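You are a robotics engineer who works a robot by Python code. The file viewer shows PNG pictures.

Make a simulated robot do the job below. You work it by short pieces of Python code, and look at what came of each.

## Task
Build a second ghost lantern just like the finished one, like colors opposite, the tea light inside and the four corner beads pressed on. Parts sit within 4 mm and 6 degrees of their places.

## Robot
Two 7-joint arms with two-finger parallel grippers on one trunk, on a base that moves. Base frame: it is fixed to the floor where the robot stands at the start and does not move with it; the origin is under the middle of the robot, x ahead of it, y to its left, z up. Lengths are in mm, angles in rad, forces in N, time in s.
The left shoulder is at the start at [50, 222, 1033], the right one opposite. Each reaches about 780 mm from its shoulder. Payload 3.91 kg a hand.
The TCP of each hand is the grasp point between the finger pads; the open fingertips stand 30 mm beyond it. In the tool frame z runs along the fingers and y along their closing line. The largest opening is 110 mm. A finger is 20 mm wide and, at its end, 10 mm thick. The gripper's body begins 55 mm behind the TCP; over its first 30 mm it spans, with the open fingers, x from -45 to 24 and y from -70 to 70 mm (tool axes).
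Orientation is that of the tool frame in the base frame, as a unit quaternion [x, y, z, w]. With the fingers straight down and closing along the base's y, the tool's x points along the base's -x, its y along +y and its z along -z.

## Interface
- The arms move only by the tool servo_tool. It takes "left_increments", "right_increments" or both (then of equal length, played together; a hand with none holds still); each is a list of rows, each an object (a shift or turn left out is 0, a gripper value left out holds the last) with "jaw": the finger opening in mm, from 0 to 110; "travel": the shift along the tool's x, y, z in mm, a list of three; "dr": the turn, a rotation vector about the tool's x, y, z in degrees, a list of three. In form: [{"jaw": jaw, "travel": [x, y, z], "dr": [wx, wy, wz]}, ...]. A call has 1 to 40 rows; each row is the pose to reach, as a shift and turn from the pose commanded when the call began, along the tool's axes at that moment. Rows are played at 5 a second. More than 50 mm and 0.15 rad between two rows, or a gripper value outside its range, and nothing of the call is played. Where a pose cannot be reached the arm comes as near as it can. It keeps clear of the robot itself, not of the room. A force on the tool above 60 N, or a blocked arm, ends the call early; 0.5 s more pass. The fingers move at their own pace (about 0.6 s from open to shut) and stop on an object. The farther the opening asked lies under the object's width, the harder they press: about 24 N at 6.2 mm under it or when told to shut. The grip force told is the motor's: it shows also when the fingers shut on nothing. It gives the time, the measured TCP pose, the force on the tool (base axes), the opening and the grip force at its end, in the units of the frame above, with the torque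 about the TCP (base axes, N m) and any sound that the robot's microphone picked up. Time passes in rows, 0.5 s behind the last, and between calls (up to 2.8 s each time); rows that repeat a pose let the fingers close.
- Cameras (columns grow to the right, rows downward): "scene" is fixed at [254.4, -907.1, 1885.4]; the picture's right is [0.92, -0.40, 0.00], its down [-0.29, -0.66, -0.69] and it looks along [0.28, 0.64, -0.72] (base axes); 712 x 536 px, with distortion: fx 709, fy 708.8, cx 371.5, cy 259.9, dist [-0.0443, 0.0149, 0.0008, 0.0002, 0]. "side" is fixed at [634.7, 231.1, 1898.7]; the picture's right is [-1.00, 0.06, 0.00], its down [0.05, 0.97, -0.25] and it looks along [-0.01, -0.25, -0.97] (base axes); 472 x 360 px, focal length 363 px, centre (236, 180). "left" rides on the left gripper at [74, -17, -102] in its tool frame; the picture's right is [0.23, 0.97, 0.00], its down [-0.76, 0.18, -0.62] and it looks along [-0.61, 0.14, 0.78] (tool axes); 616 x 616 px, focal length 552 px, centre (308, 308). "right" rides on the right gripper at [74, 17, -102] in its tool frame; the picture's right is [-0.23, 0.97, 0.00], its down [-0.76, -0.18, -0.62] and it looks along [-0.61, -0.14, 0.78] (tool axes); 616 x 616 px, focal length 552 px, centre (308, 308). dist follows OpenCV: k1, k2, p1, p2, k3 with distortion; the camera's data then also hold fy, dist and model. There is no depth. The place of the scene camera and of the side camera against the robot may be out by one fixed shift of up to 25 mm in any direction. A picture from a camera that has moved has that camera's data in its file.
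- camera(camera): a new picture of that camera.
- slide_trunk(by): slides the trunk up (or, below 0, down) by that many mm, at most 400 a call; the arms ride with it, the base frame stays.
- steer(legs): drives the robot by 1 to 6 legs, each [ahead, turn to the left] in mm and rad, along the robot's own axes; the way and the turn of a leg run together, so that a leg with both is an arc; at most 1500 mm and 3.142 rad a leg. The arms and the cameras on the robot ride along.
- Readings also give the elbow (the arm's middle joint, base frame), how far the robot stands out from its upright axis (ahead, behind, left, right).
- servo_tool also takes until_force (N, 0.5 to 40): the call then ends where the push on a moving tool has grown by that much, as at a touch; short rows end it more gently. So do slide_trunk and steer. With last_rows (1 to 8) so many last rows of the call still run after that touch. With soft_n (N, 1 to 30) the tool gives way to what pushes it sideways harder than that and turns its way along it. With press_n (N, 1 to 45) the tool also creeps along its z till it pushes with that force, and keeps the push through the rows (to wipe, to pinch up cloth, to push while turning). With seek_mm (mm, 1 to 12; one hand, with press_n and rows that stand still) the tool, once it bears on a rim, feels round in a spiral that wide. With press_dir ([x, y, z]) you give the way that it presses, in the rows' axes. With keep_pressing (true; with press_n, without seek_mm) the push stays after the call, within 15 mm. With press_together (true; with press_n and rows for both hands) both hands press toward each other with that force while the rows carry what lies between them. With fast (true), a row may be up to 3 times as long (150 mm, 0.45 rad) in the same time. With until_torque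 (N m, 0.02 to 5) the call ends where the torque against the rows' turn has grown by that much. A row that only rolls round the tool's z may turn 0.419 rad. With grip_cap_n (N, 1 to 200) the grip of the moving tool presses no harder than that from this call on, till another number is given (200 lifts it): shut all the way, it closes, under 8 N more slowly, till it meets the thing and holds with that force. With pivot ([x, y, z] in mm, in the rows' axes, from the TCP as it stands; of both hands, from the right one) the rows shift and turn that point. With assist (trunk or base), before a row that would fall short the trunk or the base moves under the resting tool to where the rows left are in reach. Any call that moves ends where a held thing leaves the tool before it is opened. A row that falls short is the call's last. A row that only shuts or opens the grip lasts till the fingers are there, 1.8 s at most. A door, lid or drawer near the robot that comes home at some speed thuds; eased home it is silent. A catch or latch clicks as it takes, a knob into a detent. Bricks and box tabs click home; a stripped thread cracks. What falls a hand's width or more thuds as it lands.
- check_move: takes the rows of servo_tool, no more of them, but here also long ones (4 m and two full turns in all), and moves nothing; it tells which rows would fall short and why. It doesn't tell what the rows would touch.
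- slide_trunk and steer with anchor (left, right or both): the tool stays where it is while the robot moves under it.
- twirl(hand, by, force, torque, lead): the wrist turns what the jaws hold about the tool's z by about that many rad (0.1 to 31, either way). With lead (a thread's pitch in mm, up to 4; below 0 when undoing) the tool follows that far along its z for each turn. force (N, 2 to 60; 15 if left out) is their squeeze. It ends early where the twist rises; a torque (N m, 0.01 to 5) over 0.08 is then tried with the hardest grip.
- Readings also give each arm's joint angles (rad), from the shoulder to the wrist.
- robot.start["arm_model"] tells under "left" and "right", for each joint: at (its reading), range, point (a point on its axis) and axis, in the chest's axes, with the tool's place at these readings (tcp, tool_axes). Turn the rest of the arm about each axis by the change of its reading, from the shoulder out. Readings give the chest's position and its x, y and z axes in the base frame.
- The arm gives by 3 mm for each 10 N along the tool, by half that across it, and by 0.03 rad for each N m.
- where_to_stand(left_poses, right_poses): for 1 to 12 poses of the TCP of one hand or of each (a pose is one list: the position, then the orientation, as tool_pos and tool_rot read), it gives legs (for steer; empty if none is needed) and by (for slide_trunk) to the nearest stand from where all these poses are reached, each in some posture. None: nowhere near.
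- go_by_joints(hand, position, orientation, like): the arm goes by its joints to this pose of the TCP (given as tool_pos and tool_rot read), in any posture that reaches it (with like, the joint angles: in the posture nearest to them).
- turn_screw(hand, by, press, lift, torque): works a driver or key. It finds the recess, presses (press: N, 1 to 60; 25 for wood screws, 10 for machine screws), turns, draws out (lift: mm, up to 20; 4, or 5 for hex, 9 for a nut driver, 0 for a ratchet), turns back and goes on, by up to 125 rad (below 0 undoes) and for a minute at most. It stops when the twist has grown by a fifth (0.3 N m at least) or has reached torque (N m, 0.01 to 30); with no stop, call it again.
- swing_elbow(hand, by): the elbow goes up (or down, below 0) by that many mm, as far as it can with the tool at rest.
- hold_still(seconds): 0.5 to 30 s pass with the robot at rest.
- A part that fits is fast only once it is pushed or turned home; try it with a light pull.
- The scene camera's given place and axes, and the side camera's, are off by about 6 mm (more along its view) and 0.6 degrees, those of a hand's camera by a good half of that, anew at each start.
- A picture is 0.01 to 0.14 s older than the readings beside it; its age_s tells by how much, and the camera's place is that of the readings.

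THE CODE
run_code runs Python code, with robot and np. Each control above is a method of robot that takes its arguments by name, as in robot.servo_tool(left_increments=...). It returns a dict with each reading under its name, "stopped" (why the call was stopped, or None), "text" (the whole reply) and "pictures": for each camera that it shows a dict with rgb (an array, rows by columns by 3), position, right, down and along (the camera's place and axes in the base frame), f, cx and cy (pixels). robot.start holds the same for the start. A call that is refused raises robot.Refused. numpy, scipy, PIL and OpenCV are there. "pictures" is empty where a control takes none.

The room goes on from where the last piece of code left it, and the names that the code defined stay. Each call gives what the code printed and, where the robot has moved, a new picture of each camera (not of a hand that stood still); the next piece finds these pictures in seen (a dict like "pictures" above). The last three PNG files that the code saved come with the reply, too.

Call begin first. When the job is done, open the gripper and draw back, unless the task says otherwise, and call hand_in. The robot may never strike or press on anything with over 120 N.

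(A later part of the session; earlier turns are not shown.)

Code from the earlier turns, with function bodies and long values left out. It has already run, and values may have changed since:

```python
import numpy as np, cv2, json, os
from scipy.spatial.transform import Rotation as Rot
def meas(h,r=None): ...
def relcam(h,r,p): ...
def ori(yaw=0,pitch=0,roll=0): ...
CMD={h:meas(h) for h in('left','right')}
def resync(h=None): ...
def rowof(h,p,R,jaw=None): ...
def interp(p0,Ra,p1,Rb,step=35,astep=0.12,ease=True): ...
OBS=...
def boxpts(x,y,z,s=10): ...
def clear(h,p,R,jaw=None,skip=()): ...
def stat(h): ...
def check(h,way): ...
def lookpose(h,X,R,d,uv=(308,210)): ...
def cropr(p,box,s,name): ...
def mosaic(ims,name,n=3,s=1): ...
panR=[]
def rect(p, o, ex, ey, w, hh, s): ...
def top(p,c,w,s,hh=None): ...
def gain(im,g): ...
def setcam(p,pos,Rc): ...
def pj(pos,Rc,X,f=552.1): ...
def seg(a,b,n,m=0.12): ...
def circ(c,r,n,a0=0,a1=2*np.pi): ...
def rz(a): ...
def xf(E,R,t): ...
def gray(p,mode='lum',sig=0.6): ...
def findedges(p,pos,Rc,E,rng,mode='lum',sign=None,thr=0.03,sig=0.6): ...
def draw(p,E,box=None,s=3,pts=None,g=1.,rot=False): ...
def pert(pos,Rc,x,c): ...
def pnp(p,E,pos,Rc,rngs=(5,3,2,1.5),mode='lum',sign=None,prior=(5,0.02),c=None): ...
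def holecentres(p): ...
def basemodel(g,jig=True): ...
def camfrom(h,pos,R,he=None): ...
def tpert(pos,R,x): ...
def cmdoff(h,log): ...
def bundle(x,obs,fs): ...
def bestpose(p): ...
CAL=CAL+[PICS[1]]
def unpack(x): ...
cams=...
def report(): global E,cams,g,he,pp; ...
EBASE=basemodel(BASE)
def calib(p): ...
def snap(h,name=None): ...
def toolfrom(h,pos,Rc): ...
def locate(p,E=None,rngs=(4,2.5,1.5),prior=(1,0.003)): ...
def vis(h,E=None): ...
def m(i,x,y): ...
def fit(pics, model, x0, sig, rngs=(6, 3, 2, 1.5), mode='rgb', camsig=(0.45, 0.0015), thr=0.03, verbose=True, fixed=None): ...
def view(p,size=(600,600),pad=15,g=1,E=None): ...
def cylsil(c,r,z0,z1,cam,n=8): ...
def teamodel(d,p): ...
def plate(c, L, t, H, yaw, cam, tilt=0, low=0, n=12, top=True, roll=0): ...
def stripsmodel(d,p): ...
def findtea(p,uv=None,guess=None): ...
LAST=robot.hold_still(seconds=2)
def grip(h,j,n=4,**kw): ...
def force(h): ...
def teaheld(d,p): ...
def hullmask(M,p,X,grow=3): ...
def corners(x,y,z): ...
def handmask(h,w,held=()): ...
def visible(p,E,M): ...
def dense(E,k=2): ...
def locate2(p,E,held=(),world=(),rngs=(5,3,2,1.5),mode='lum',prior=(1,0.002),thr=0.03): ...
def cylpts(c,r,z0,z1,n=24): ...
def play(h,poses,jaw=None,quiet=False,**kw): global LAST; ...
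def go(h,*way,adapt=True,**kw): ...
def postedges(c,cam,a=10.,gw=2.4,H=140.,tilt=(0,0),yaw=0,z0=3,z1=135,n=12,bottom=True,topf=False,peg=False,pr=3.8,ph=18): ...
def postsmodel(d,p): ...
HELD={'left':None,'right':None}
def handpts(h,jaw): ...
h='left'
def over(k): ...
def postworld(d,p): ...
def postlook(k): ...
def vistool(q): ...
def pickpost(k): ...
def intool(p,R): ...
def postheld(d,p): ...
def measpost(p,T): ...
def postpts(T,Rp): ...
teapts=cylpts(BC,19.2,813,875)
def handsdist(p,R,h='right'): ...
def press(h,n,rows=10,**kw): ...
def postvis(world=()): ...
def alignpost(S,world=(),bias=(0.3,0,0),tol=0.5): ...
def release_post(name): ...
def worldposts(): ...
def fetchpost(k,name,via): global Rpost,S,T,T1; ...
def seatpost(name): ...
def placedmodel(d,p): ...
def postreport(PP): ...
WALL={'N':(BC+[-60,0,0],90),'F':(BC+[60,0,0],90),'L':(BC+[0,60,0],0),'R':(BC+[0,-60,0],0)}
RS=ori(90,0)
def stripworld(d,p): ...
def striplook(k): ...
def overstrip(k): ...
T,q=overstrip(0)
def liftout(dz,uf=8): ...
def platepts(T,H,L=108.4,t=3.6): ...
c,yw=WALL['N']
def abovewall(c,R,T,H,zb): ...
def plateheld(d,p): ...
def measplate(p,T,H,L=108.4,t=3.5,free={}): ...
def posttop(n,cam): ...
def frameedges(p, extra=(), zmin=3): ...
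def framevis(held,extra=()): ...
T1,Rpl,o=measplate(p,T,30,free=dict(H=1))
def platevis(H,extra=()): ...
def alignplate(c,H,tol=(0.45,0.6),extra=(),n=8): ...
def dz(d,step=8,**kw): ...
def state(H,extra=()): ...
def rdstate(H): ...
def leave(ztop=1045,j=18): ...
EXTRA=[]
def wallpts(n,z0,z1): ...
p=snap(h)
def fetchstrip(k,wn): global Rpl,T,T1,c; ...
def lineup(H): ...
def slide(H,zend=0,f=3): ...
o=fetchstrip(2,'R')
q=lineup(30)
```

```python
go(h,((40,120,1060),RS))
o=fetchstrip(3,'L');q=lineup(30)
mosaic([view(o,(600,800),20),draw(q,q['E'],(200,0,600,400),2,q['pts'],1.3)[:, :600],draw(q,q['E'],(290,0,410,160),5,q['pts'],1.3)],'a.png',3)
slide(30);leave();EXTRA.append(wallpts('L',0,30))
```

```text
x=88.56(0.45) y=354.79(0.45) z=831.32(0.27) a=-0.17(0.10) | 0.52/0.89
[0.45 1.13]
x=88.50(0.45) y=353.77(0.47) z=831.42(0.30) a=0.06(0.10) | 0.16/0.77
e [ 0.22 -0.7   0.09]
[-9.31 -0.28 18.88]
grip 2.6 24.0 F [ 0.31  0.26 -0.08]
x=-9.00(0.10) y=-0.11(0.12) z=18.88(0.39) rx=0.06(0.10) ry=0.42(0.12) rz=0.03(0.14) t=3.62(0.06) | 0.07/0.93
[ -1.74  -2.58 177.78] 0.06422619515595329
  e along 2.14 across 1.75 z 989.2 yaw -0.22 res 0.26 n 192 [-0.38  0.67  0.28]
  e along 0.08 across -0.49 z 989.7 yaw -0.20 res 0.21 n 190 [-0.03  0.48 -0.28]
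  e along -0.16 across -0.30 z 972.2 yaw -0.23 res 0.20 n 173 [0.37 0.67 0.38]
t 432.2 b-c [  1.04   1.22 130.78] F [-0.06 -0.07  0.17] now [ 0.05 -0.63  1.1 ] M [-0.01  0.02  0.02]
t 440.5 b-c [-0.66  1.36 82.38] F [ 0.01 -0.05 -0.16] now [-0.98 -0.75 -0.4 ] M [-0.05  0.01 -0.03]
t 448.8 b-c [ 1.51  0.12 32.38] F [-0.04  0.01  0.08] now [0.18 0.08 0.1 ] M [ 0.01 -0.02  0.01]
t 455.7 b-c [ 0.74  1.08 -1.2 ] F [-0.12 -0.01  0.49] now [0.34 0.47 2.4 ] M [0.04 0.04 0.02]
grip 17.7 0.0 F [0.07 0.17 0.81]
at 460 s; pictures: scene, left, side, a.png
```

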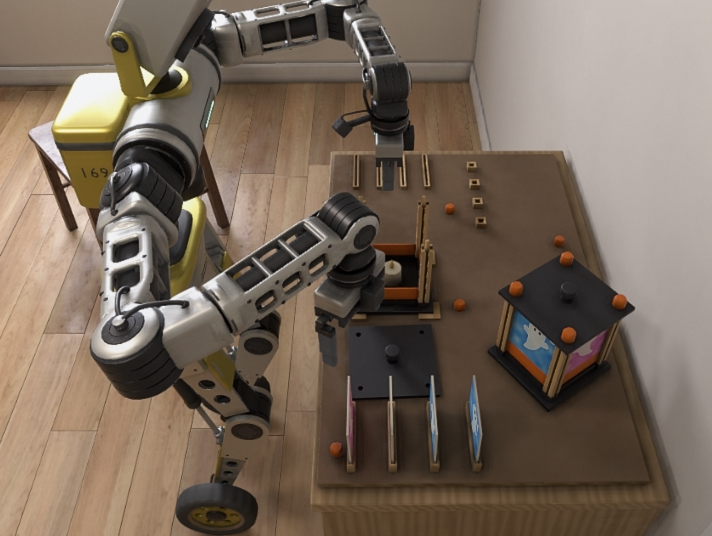

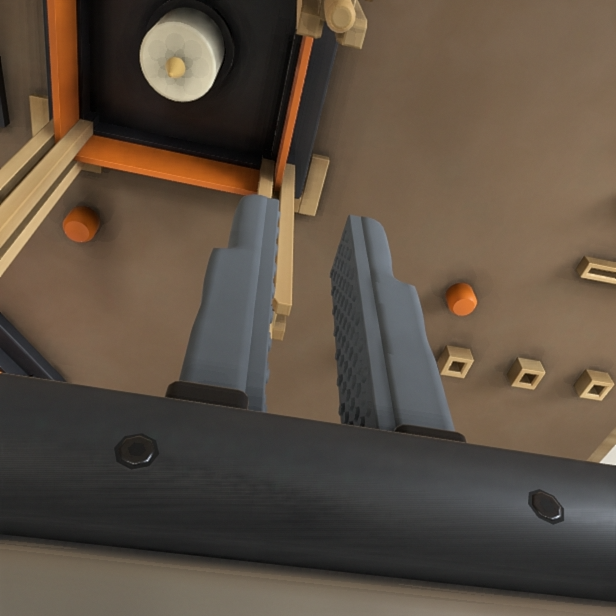

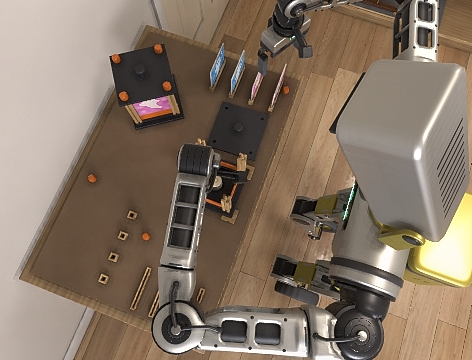

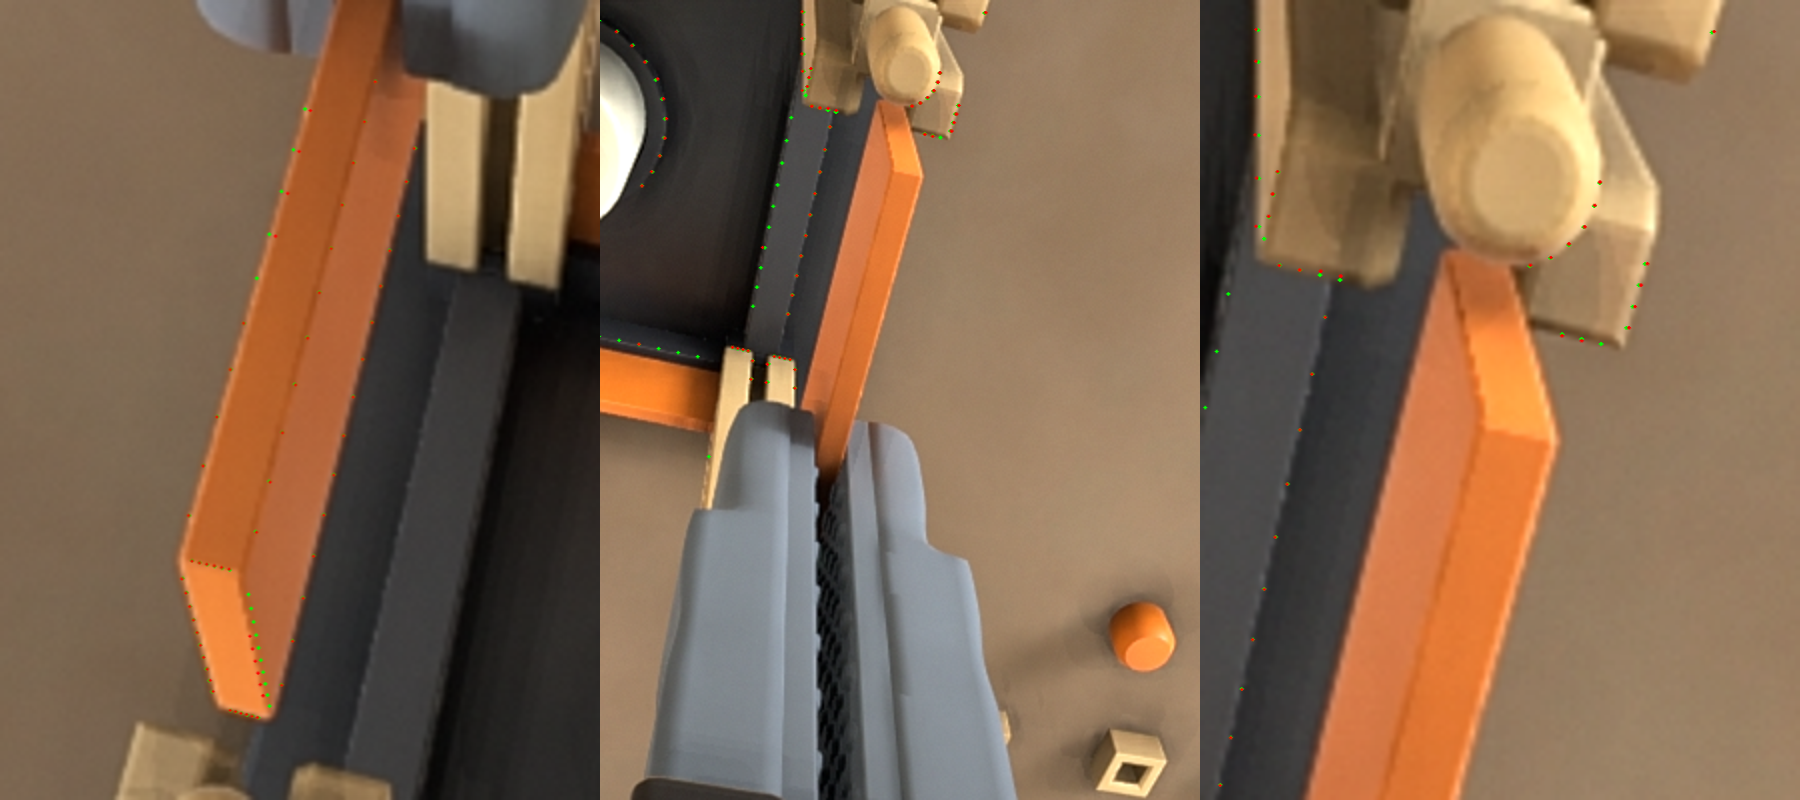

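```python
go('left',((-50,280,1070),ori(10,0)),jaw=110)
h='right'
RV=[]
for X,yaw,pit,d in [((5,-350,870),-40,0,350),((5,-340,870),-90,-8,340),((-5,-195,810),-90,-15,330),((-5,-195,810),-20,-10,340)]:
    w=lookpose(h,X,ori(yaw,pit),d,(320,195))
    try:
        go(h,w,hold=1,margin=15);stat(h);RV.append(snap(h))
    except RuntimeError as e:print(yaw,pit,w[0],e)
mosaic([top(RV[0],(5,-350,911.5),80,3.5,110),top(RV[1],(5,-350,911.5),80,3.5,110)],'a.png',2)
mosaic([gain(top(q,(-5,-195,807.5),90,4),1.6) for q in RV[2:]],'b.png',2)
```

```text
right t 463.3 pos [ -49.81 -287.02 1080.  ] err [ 0.42  1.   -0.  ] rerr deg [-0.17  0.12  0.15] F [-0.85 -0.8  -0.5 ] w 109.9 g 0.1 q [ 2.06  1.24 -1.9   2.04 -1.37  1.63 -1.67] elb [-266. -476. 1252.]
right t 465.6 pos [  15.07 -290.68 1079.4 ] err [-0.45  0.36 -0.37] rerr deg [ 0.01  0.07 -0.08] F [0.16 0.39 0.2 ] w 109.9 g 0.1 q [ 2.02  1.12 -1.92  1.74 -1.26  1.52 -0.98] elb [-237. -459. 1256.]
right t 467.1 pos [   4.46 -173.14 1013.4 ] err [-0.31  0.7  -0.8 ] rerr deg [ 0.01 -0.29 -0.1 ] F [ 0.23 -0.77  0.4 ] w 109.9 g 0.1 q [ 1.87  0.95 -1.95  1.89 -1.28  1.19 -0.72] elb [-187. -434. 1246.]
right t 469.9 pos [ -39.87 -170.63 1021.1 ] err [ 0.29  0.09 -0.28] rerr deg [-0.02 -0.18 -0.1 ] F [ 0.16 -0.37  0.4 ] w 109.9 g 0.1 q [ 1.86  0.88 -1.9   1.95 -1.26  1.45 -1.78] elb [-172. -416. 1250.]
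at 470 s; pictures: scene, right, left, side, a.png, b.png
```

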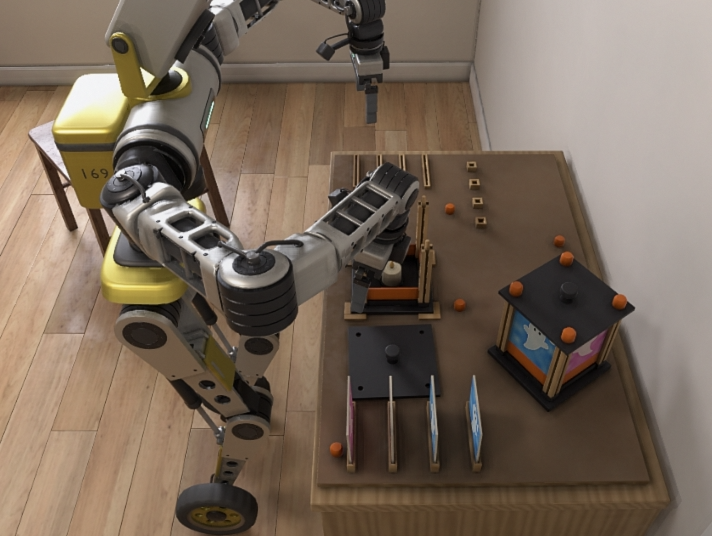

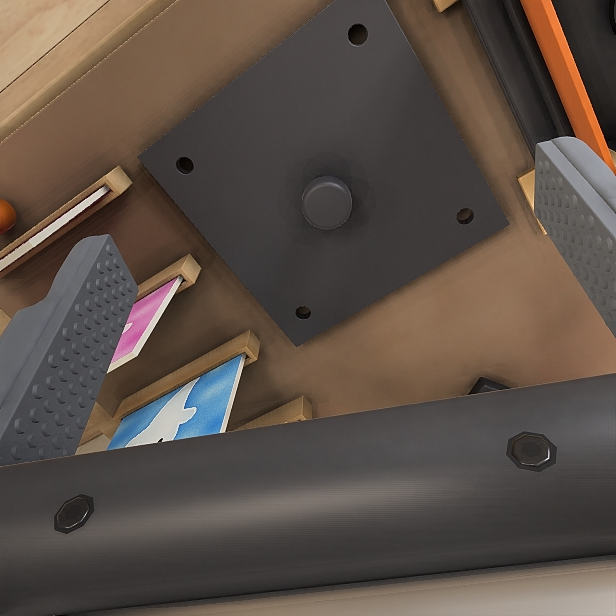

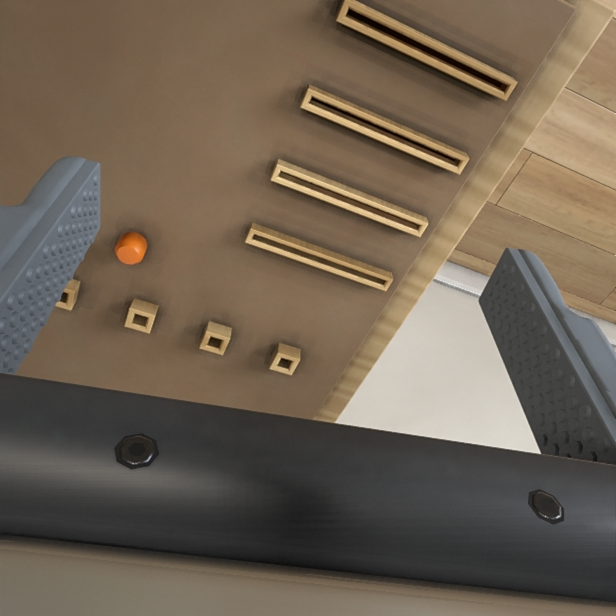

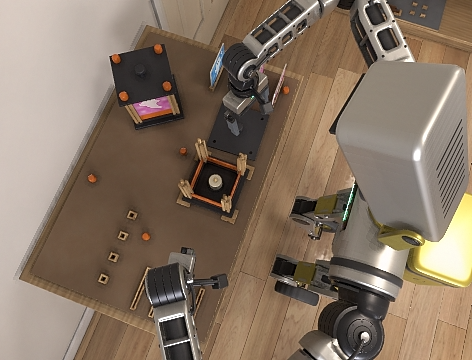

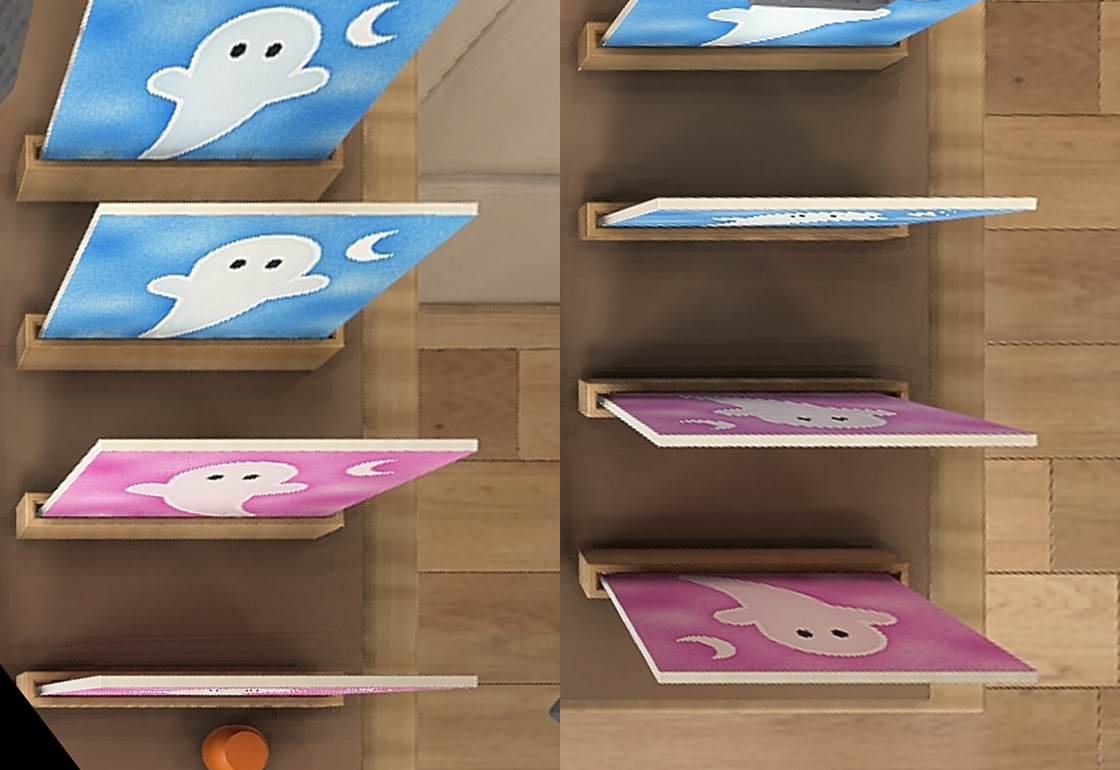

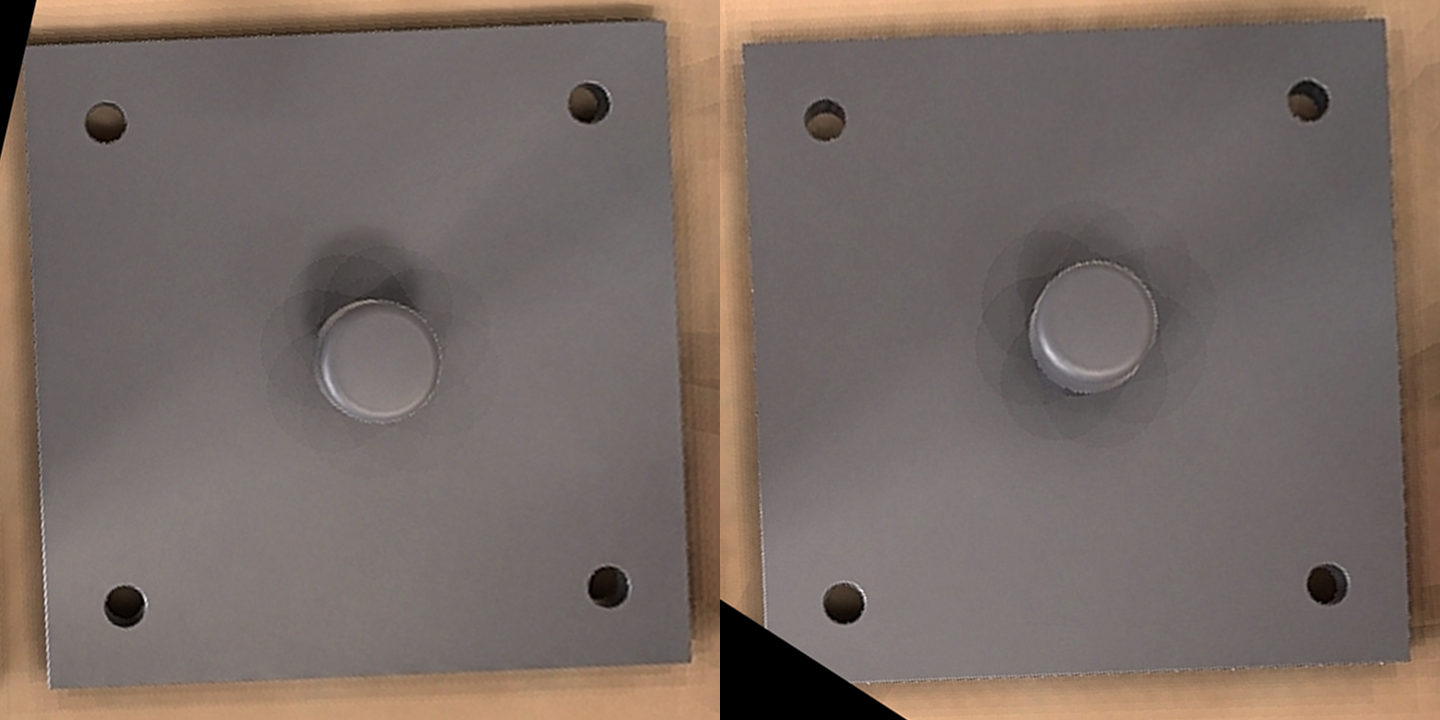

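```python
def panelsmodel(d,p):
    if 'El' not in p:
        p['El']=[];M=handmask(p['h'],p['w'])
        for k in range(4):
            c0=np.array([d['x%d'%k],d['y%d'%k],d['z']]);E=plate(c0,d['L'],d['t'],60,0,p['position'])
            p['El'].append(visible(p,E,M))
    return np.vstack([plate(np.array([d['x%d'%k],d['y%d'%k],d['z']]),d['L'],d['t'],60,d['a%d'%k],p['position'])[p['El'][k]] for k in range(4)])
x0=dict(z=911.,L=108.2,t=3.5);sg=dict(z=3,L=2,t=.5)
for k in range(4):x0.update({'x%d'%k:-79.3+67.8*k,'y%d'%k:-352.4,'a%d'%k:0});sg.update({'x%d'%k:3,'y%d'%k:3,'a%d'%k:1})
PAN,o=fit([RV[0],RV[1],calib(panR[0]),calib(panR[2])],panelsmodel,x0,sg,rngs=(4,3,2,1.5))
mosaic([view(p,(800,600)) for p in o],'a.png',2)
NXY=[(PAN['x%d'%k],PAN['y%d'%k]) for k in range(4)]
OBS['panels']=((22,-352.4),(110,62),828,0)
for k in range(4):OBS['panel%d'%k]=(NXY[k],(2,54.3),PAN['z'],0)
OBS['lid']=((-3.5,-194.5),(14,14),836,0);OBS['lidp']=((-3.5,-194.5),(80,80),808,2.3)
RN=ori(-90,0);SHN=20.;DEPN=24.
def panelworld(d,p):
    c0=np.array([d['x'],d['y'],d['z']])
    if 'El' not in p:
        E=plate(c0,PAN['L'],PAN['t'],70,0,p['position'],n=30)
        E=np.vstack([E]+[seg(c0+[-1.8,PAN['L']/2,0],c0+[1.8,PAN['L']/2,0],6,0.25)])
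        p['El']=xf(E[visible(p,E,handmask(p['h'],p['w']))],np.eye(3),-c0)
    return xf(p['El'],rz(d['a']),c0)
def panellook(k):
    p=snap(h);d,o=fit([p],panelworld,dict(x=NXY[k][0],y=NXY[k][1],z=PAN['z'],a=0.05),dict(x=3,y=3,z=.3,a=.3),rngs=(7,4,2,1.5));return d,o[0]
def overpanel(k):
    x,y=NXY[k];g=np.array([x,y+SHN,PAN['z']+30-DEPN])
    go(h,((x,y+SHN,max(CMD[h][0][2]-60,1020)),RN),(g+[0,0,34],RN),jaw=22,hold=1)
    d,q=panellook(k);tp,tR=vistool(q);e=np.array([d['x'],d['y']+SHN])-tp[:2];print(e)
    if np.abs(e).max()>3.5:raise RuntimeError('panel not where expected')
    go(h,(np.r_[CMD[h][0][:2]+0.6*e,g[2]],RN),hold=1,margin=3,step=12,adapt=False)
    for it in range(5):
        d,q=panellook(k);tp,tR=vistool(q);e=np.array([d['x'],d['y']+SHN,g[2]])-tp;print('e',e)
        if abs(e[0])<0.6 and abs(e[1])<1.5 and abs(e[2])<1.5:break
        play(h,[(CMD[h][0]+0.8*e,CMD[h][1])]*2)
    return (np.array([d['x'],d['y'],d['z']])-tp)@tR,q
T,q=overpanel(0);print(T);stat(h)
mosaic([view(q,(600,900),30)],'b.png',1)
```

```text
z=909.06(0.59) L=109.13(0.24) t=3.33(0.04) x0=-79.23(0.28) y0=-353.77(0.36) a0=0.00(0.07) x1=-10.99(0.24) y1=-353.31(0.34) a1=0.06(0.07) x2=57.26(0.28) y2=-353.27(0.34) a2=0.09(0.08) x3=125.47(0.38) y3=-353.27(0.36) a3=0.09(0.09) | 0.11/0.93 0.14/0.86 0.07/0.84 0.11/0.94
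x=-79.32(0.45) y=-353.72(0.45) z=908.80(0.27) a=0.06(0.09) | 0.17/0.91
[-0.61 -1.37]
x=-79.53(0.45) y=-353.93(0.48) z=908.93(0.30) a=0.04(0.10) | 0.27/0.88
e [-0.49  0.53  0.1 ]
[-19.46  -0.43   6.07]
right t 474.6 pos [ -79.33 -334.65  914.5 ] err [ 0.12 -0.82 -0.56] rerr deg [-0.03  0.16 -0.2 ] F [0.41 0.07 0.1 ] w 22.1 g 0.1 q [ 1.76  1.39 -2.13  2.06 -1.72  1.23 -0.88] elb [-298. -490. 1205.]
at 475 s; pictures: scene, right, side, a.png, b.png
```

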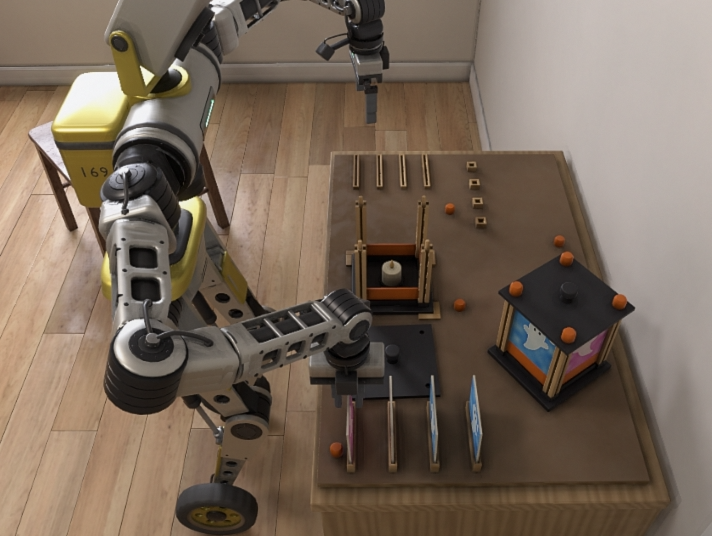

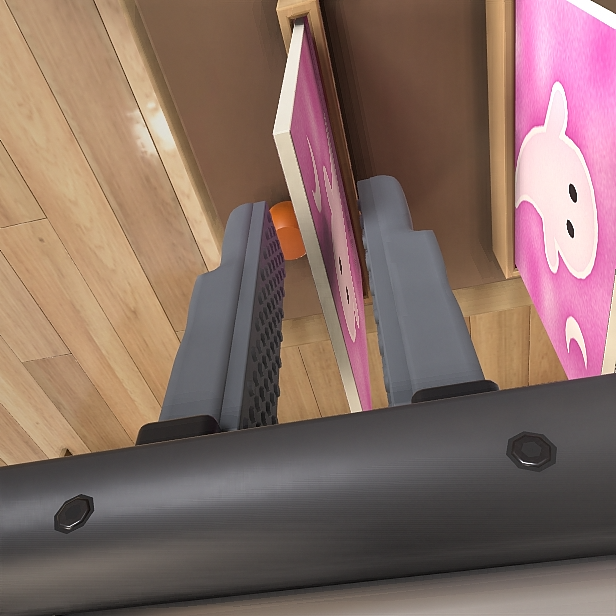

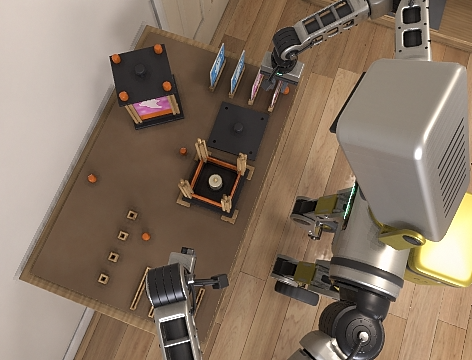

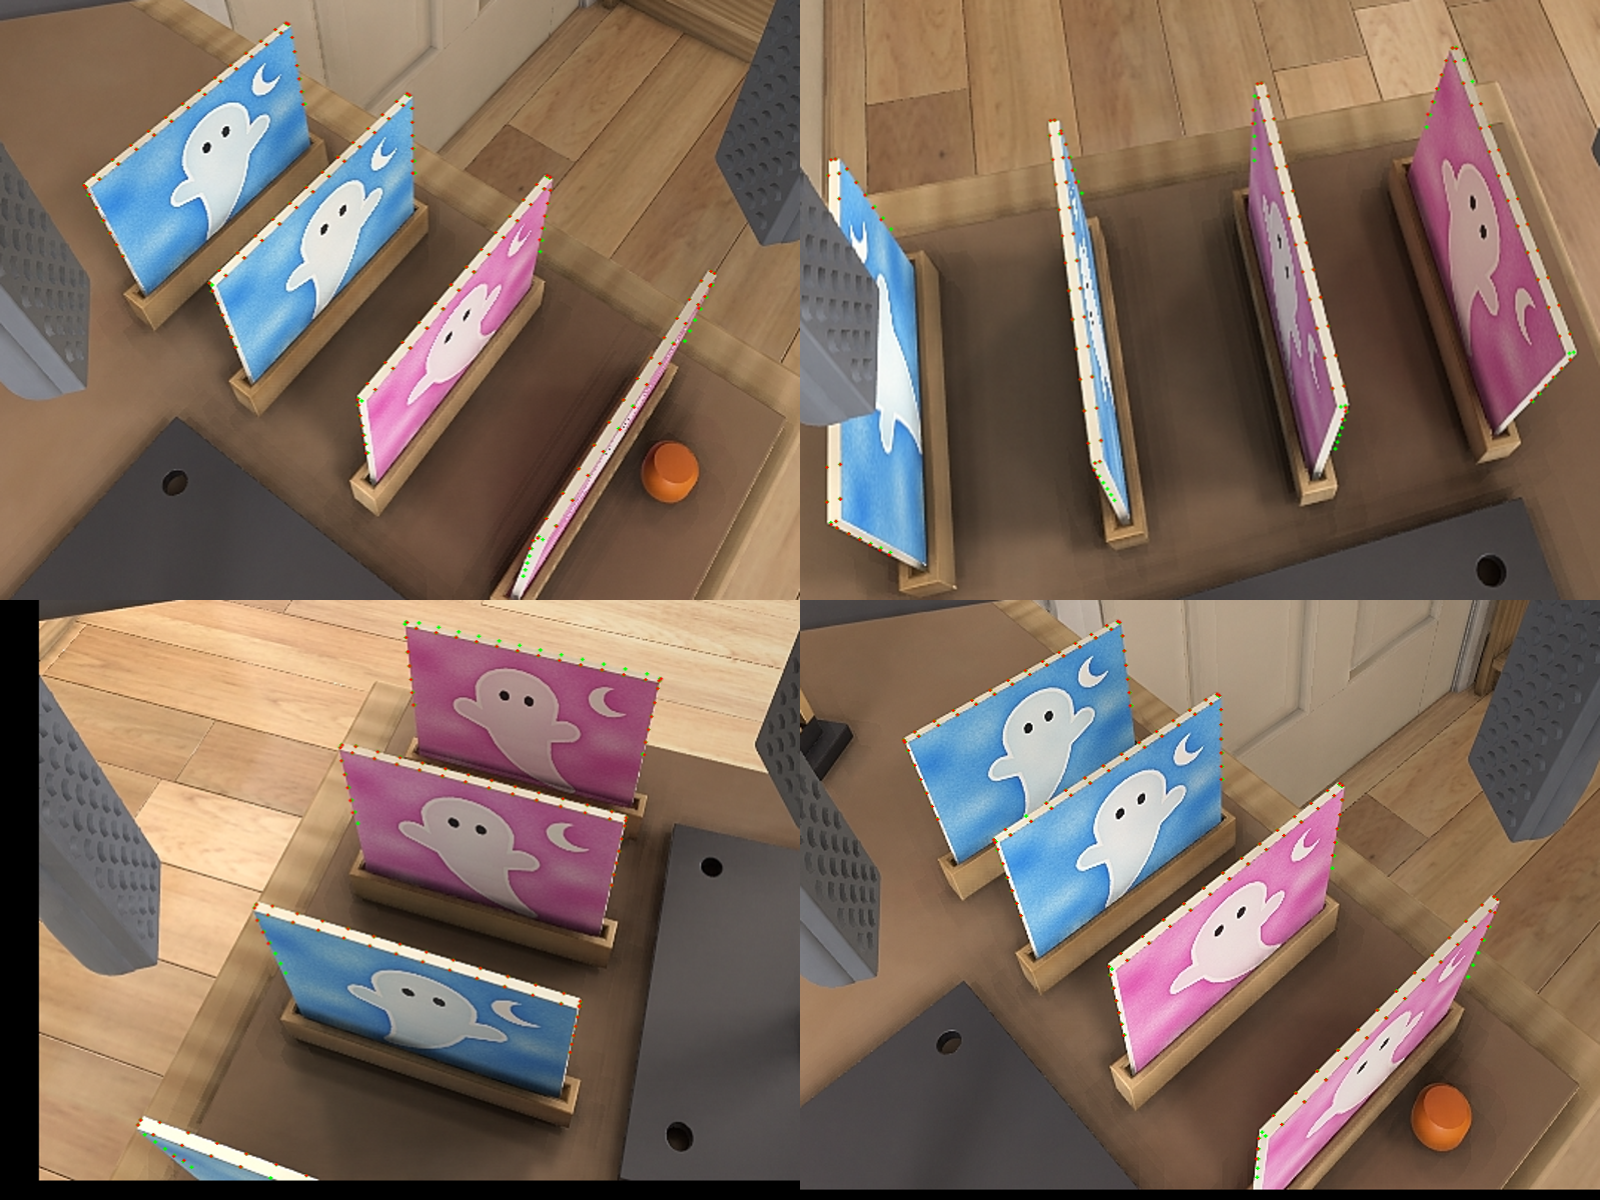

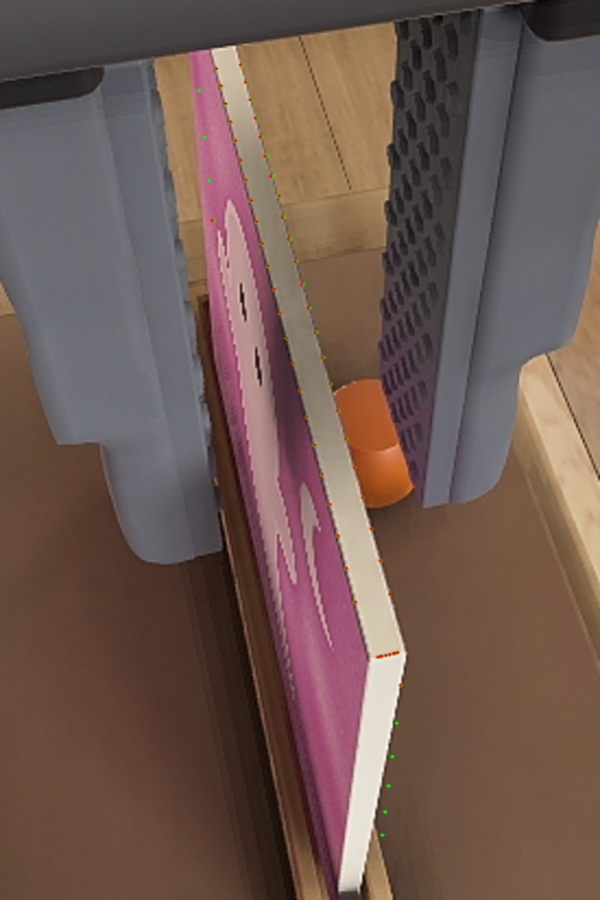

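```python
HP=107.6;LP=108.9
def carrypanel(k,wn,yaw):
    global T1,Rpl,c
    grip(h,0)
    if not 1.2<LAST[h+'_width']<4.5:raise RuntimeError('bad grip')
    OBS.pop('panel%d'%k);liftout(40)
    HELD[h]=boxpts((-54.5,54.5),(-1.8,1.8),(0,HP),8)+T
    c=WALL[wn][0];R=ori(yaw,0);p0=CMD[h][0]
    go(h,((p0[0],p0[1],1050),RN),((p0[0]*.6,p0[1]+70,1122),RN),(abovewall(c,R,T,HP,1005),R),hold=1,margin=6)
    p=snap(h);T1,Rpl,o=measplate(p,T,HP,L=LP,t=3.3,free=dict(H=.7))
    if np.linalg.norm(T1-T)>1.8:raise RuntimeError('moved in hand')
    print('bottom in tool',T1+Rpl@[0,0,HP]);return o
o=carrypanel(0,'N',-90);stat(h)
b,yaw,q=platevis(HP,EXTRA);print(b-c,yaw,q['res'],q['best'][0]-q['vis'][0])
mosaic([view(o,(600,800),20),draw(q,q['E'],(200,0,600,400),2,q['pts'],1.3)[:, :600],draw(q,q['E'],(240,0,360,160),5,q['pts'],1.3)],'a.png',3)
```

```text
grip 2.5 24.7 F [1.8  0.1  0.17]
x=-19.28(0.14) y=-0.06(0.13) z=6.06(0.39) rx=0.05(0.05) ry=0.25(0.08) rz=-0.17(0.12) t=3.49(0.06) H=107.59(0.69) | 0.19/1.00
bottom in tool [-18.81  -0.15 113.66]
right t 482.1 pos [ -62.34   14.67 1118.6 ] err [-1.4  -1.07 -0.05] rerr deg [ 0.    0.   -0.16] F [-0.21  0.24 -0.2 ] w 2.5 g 24.4 q [ 2.06  0.3  -1.73  1.82 -1.11  1.45 -0.11] elb [-114. -269. 1336.]
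[ -3.09  -1.45 176.63] 0.21350934169996094 0.17820419379125074 [2.62 0.14 1.6 ]
at 482 s; pictures: scene, right, side, a.png
```

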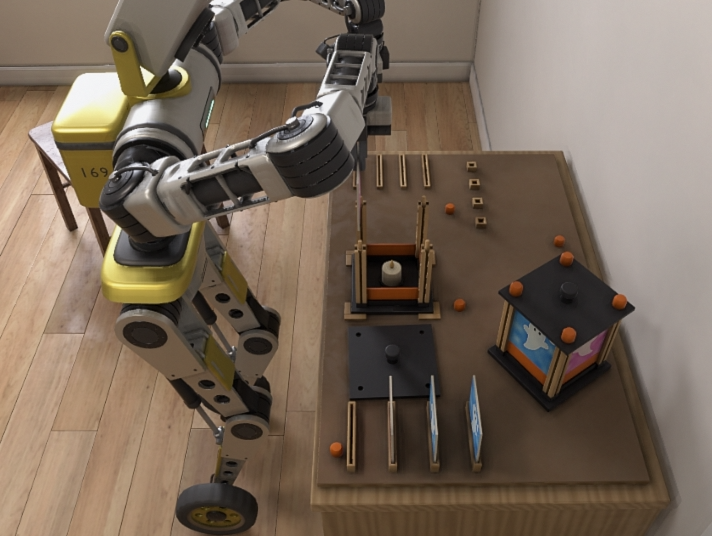

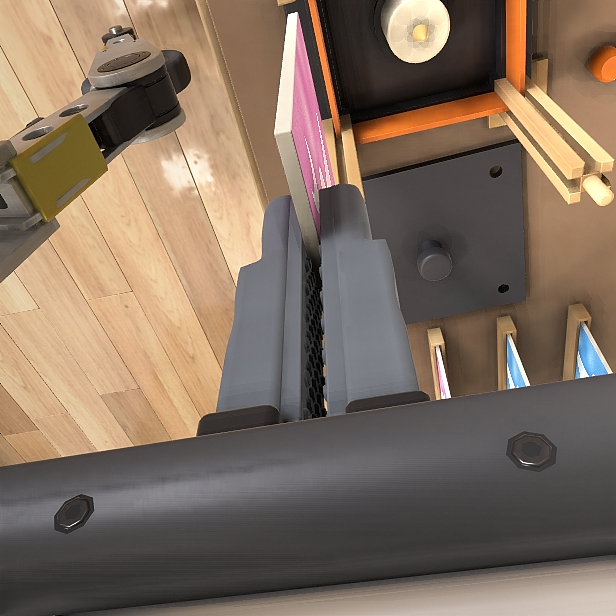

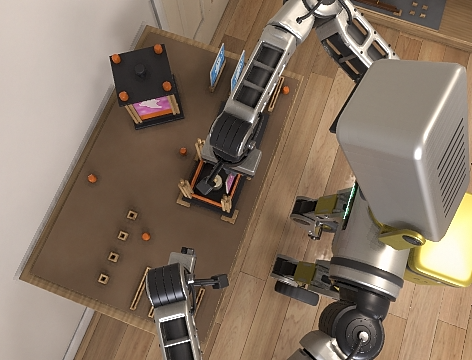

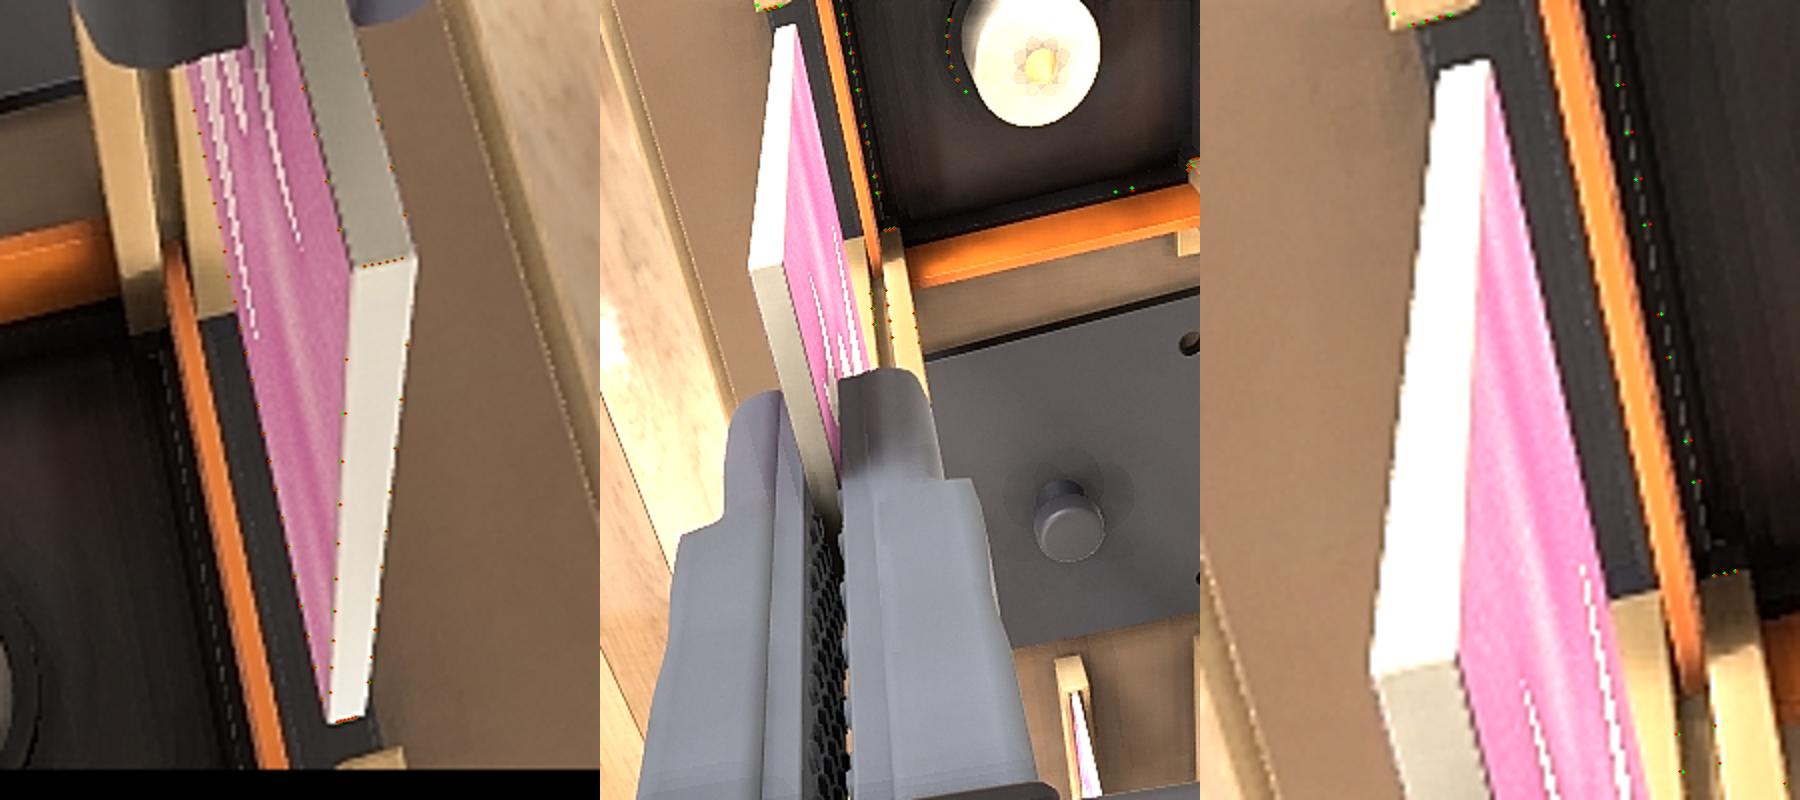

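```python
def lidedges(d,cam=None,n=14):
    s=d['s'];Es=[]
    for k in range(4):
        Es.append(xf(seg((s,-s,0),(s,s,0),n,0.04),rz(90*k),0))
        Es.append(xf(circ((d['hp'],d['hp'],0),d['hr'],12),rz(90*k),0))
    R=Rot.from_euler('xy',(d.get('tx',0),d.get('ty',0)),degrees=True).as_matrix()@rz(d['a'])
    return xf(np.vstack(Es),R,np.array([d['x'],d['y'],d['z']]))
def lidmodel(d,p):
    E=lidedges(d)
    if 'vm' not in p:
        M=handmask(p['h'],p['w'])
        for k in range(4):hullmask(M,p,corners((NXY[k][0]-2,NXY[k][0]+2),(NXY[k][1]-55,NXY[k][1]+55),(802,909)))
        p['vm']=visible(p,E,M);p['Eb']=EBASE[visible(p,EBASE,M)] if p.get('useb') else EBASE[:0]
    return np.vstack([E[p['vm']],p['Eb']])
lp=[dict(RV[2]),dict(RV[3])]
for i in(2,3,4,5,6,7,14):
    q=calib(CAL[i]);q=setcam(q,*cams[i]);q['useb']=True;lp.append(q)
LID,o=fit(lp,lidmodel,dict(x=-3.3,y=-194.4,z=808.5,a=2.3,s=80,hp=60,hr=5),dict(x=2,y=2,z=2,a=1,s=1,hp=.3,hr=.5),rngs=(4,2.5,1.5))
ELID=lidedges(LID);USELID=True
def stripedges(cam):
    Es=[]
    for n,(cc,yw) in WALL.items():
        cl=(cam-cc)@rz(yw);s=1 if cl[1]>0 else -1
        Es.append(xf(np.vstack([seg((-49,-s*1.8,30),(49,-s*1.8,30),14,0.04),seg((-49,s*1.8,0),(49,s*1.8,0),14,0.04)]),rz(yw),cc))
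    return np.vstack(Es)
PANELS=[]
_fe=frameedges
def frameedges(p,extra=(),zmin=3):
    pan=[wallpts(n,30,137.6) for n in PANELS]
    E=_fe(p,list(extra)+pan,zmin)
    M=handmask(p['h'],p['w'],p.get('held',()))
    for X in worldposts()+pan:hullmask(M,p,X)
    Es=stripedges(p['position']);M2=M.copy();hullmask(M2,p,teapts,1);out=[E,Es[visible(p,Es,M2)]]
    if USELID:
        for X in extra:hullmask(M,p,X)
        for k in range(4):
            if 'panel%d'%k in OBS:hullmask(M,p,corners((NXY[k][0]-2,NXY[k][0]+2),(NXY[k][1]-55,NXY[k][1]+55),(802,909)))
        out.append(ELID[visible(p,ELID,M)])
    return np.vstack(out)
b,yaw,q=platevis(HP,EXTRA);print(b-c,yaw,q['res'],len(q['E']),q['best'][0]-q['vis'][0],np.degrees(Rot.from_matrix(q['best'][1]@q['vis'][1].T).as_rotvec()))
mosaic([draw(q,q['E'],(216,0,616,350),3,q['pts'],1.3)],'a.png',1)
```

```text
x=-3.46(0.06) y=-193.91(0.13) z=809.48(0.15) a=2.24(0.04) s=79.95(0.06) hp=60.03(0.05) hr=4.94(0.03) | 0.13/1.00 0.14/1.00 0.10/0.96 0.11/0.95 0.15/0.96 0.13/0.93 0.17/1.00 0.13/1.00 0.19/1.00
[ -2.91  -1.25 178.56] 0.14998747863711515 0.2861016439454299 297 [ 2.06  0.23 -0.37] [ 0.05  0.18 -0.18]
at 482 s; pictures: a.png
```

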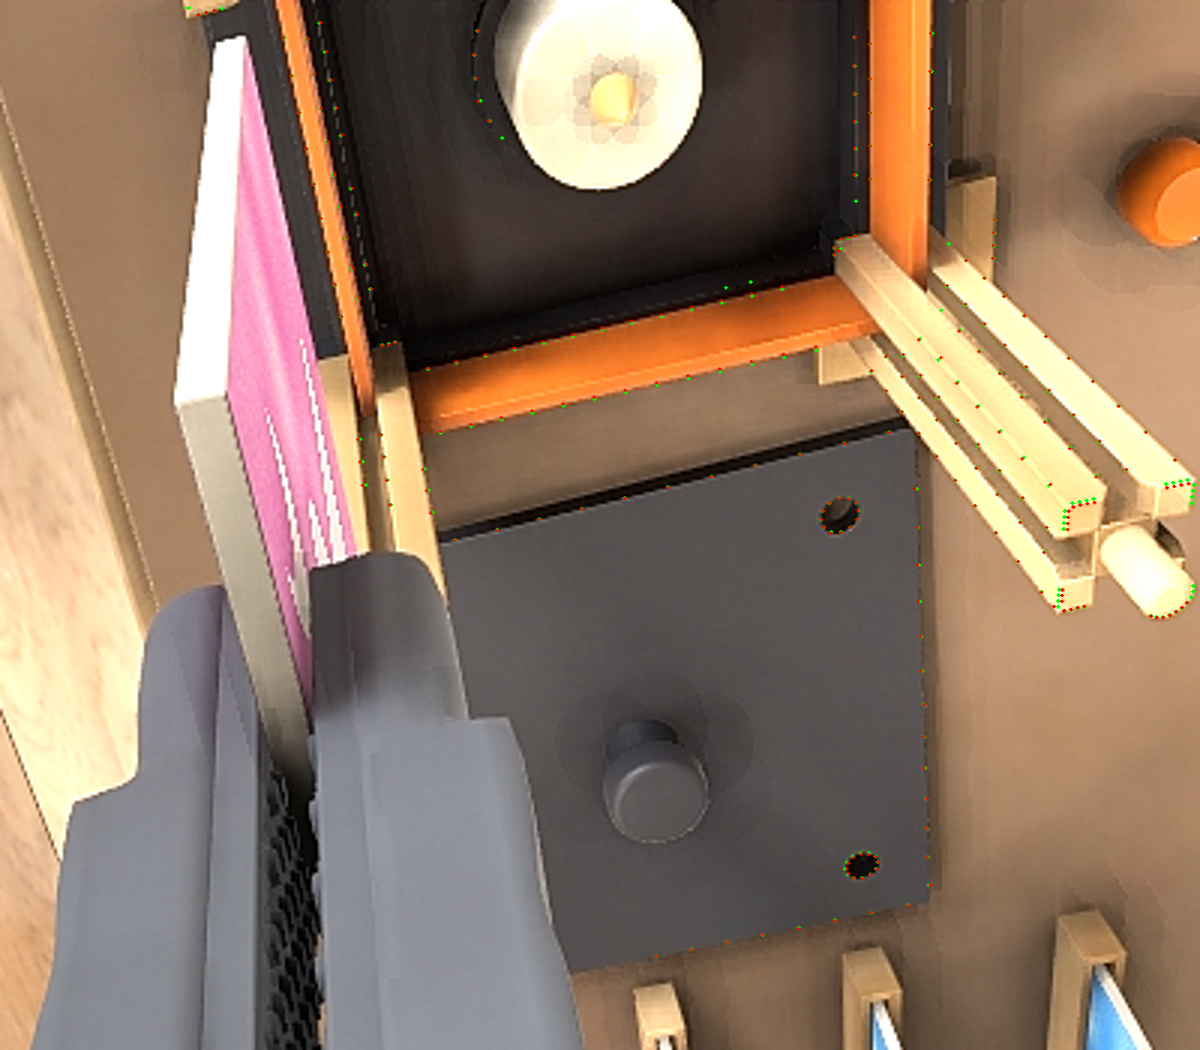

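```python
def platepts(T,H,L=108.8,t=3.6):return corners((-L/2,L/2),(-t/2,t/2),(0,H))+T
play(h,[(CMD[h][0]+[2.2,1.1,-7],CMD[h][1]),(CMD[h][0]+[2.2,1.1,-14],CMD[h][1]),(CMD[h][0]+[2.2,1.1,-14],CMD[h][1])])
b,q=alignplate(c,HP,(0.7,1.0),EXTRA);q1=q
dz(972-b[2],5,until_force=2.5)
b,q=alignplate(c,HP,(0.55,0.7),EXTRA)
mosaic([draw(q1,q1['E'],(250,0,350,80),8,q1['pts'],1.1),draw(q,q['E'],(250,0,350,80),8,q['pts'],1.1)],'a.png',2)
```

```text
e along 0.17 across -1.25 z 991.9 yaw 0.09 res 0.24 n 284 [1.06 0.15 0.23]
  e along 1.08 across -0.34 z 992.0 yaw 0.05 res 0.25 n 276 [ 1.26  0.08 -0.42]
  e along -0.30 across 0.48 z 992.2 yaw 0.05 res 0.24 n 296 [ 0.63  0.51 -0.92]
  e along -0.11 across 0.32 z 972.4 yaw 0.16 res 0.24 n 299 [ 0.42  0.79 -1.07]
at 486 s; pictures: scene, right, side, a.png
```

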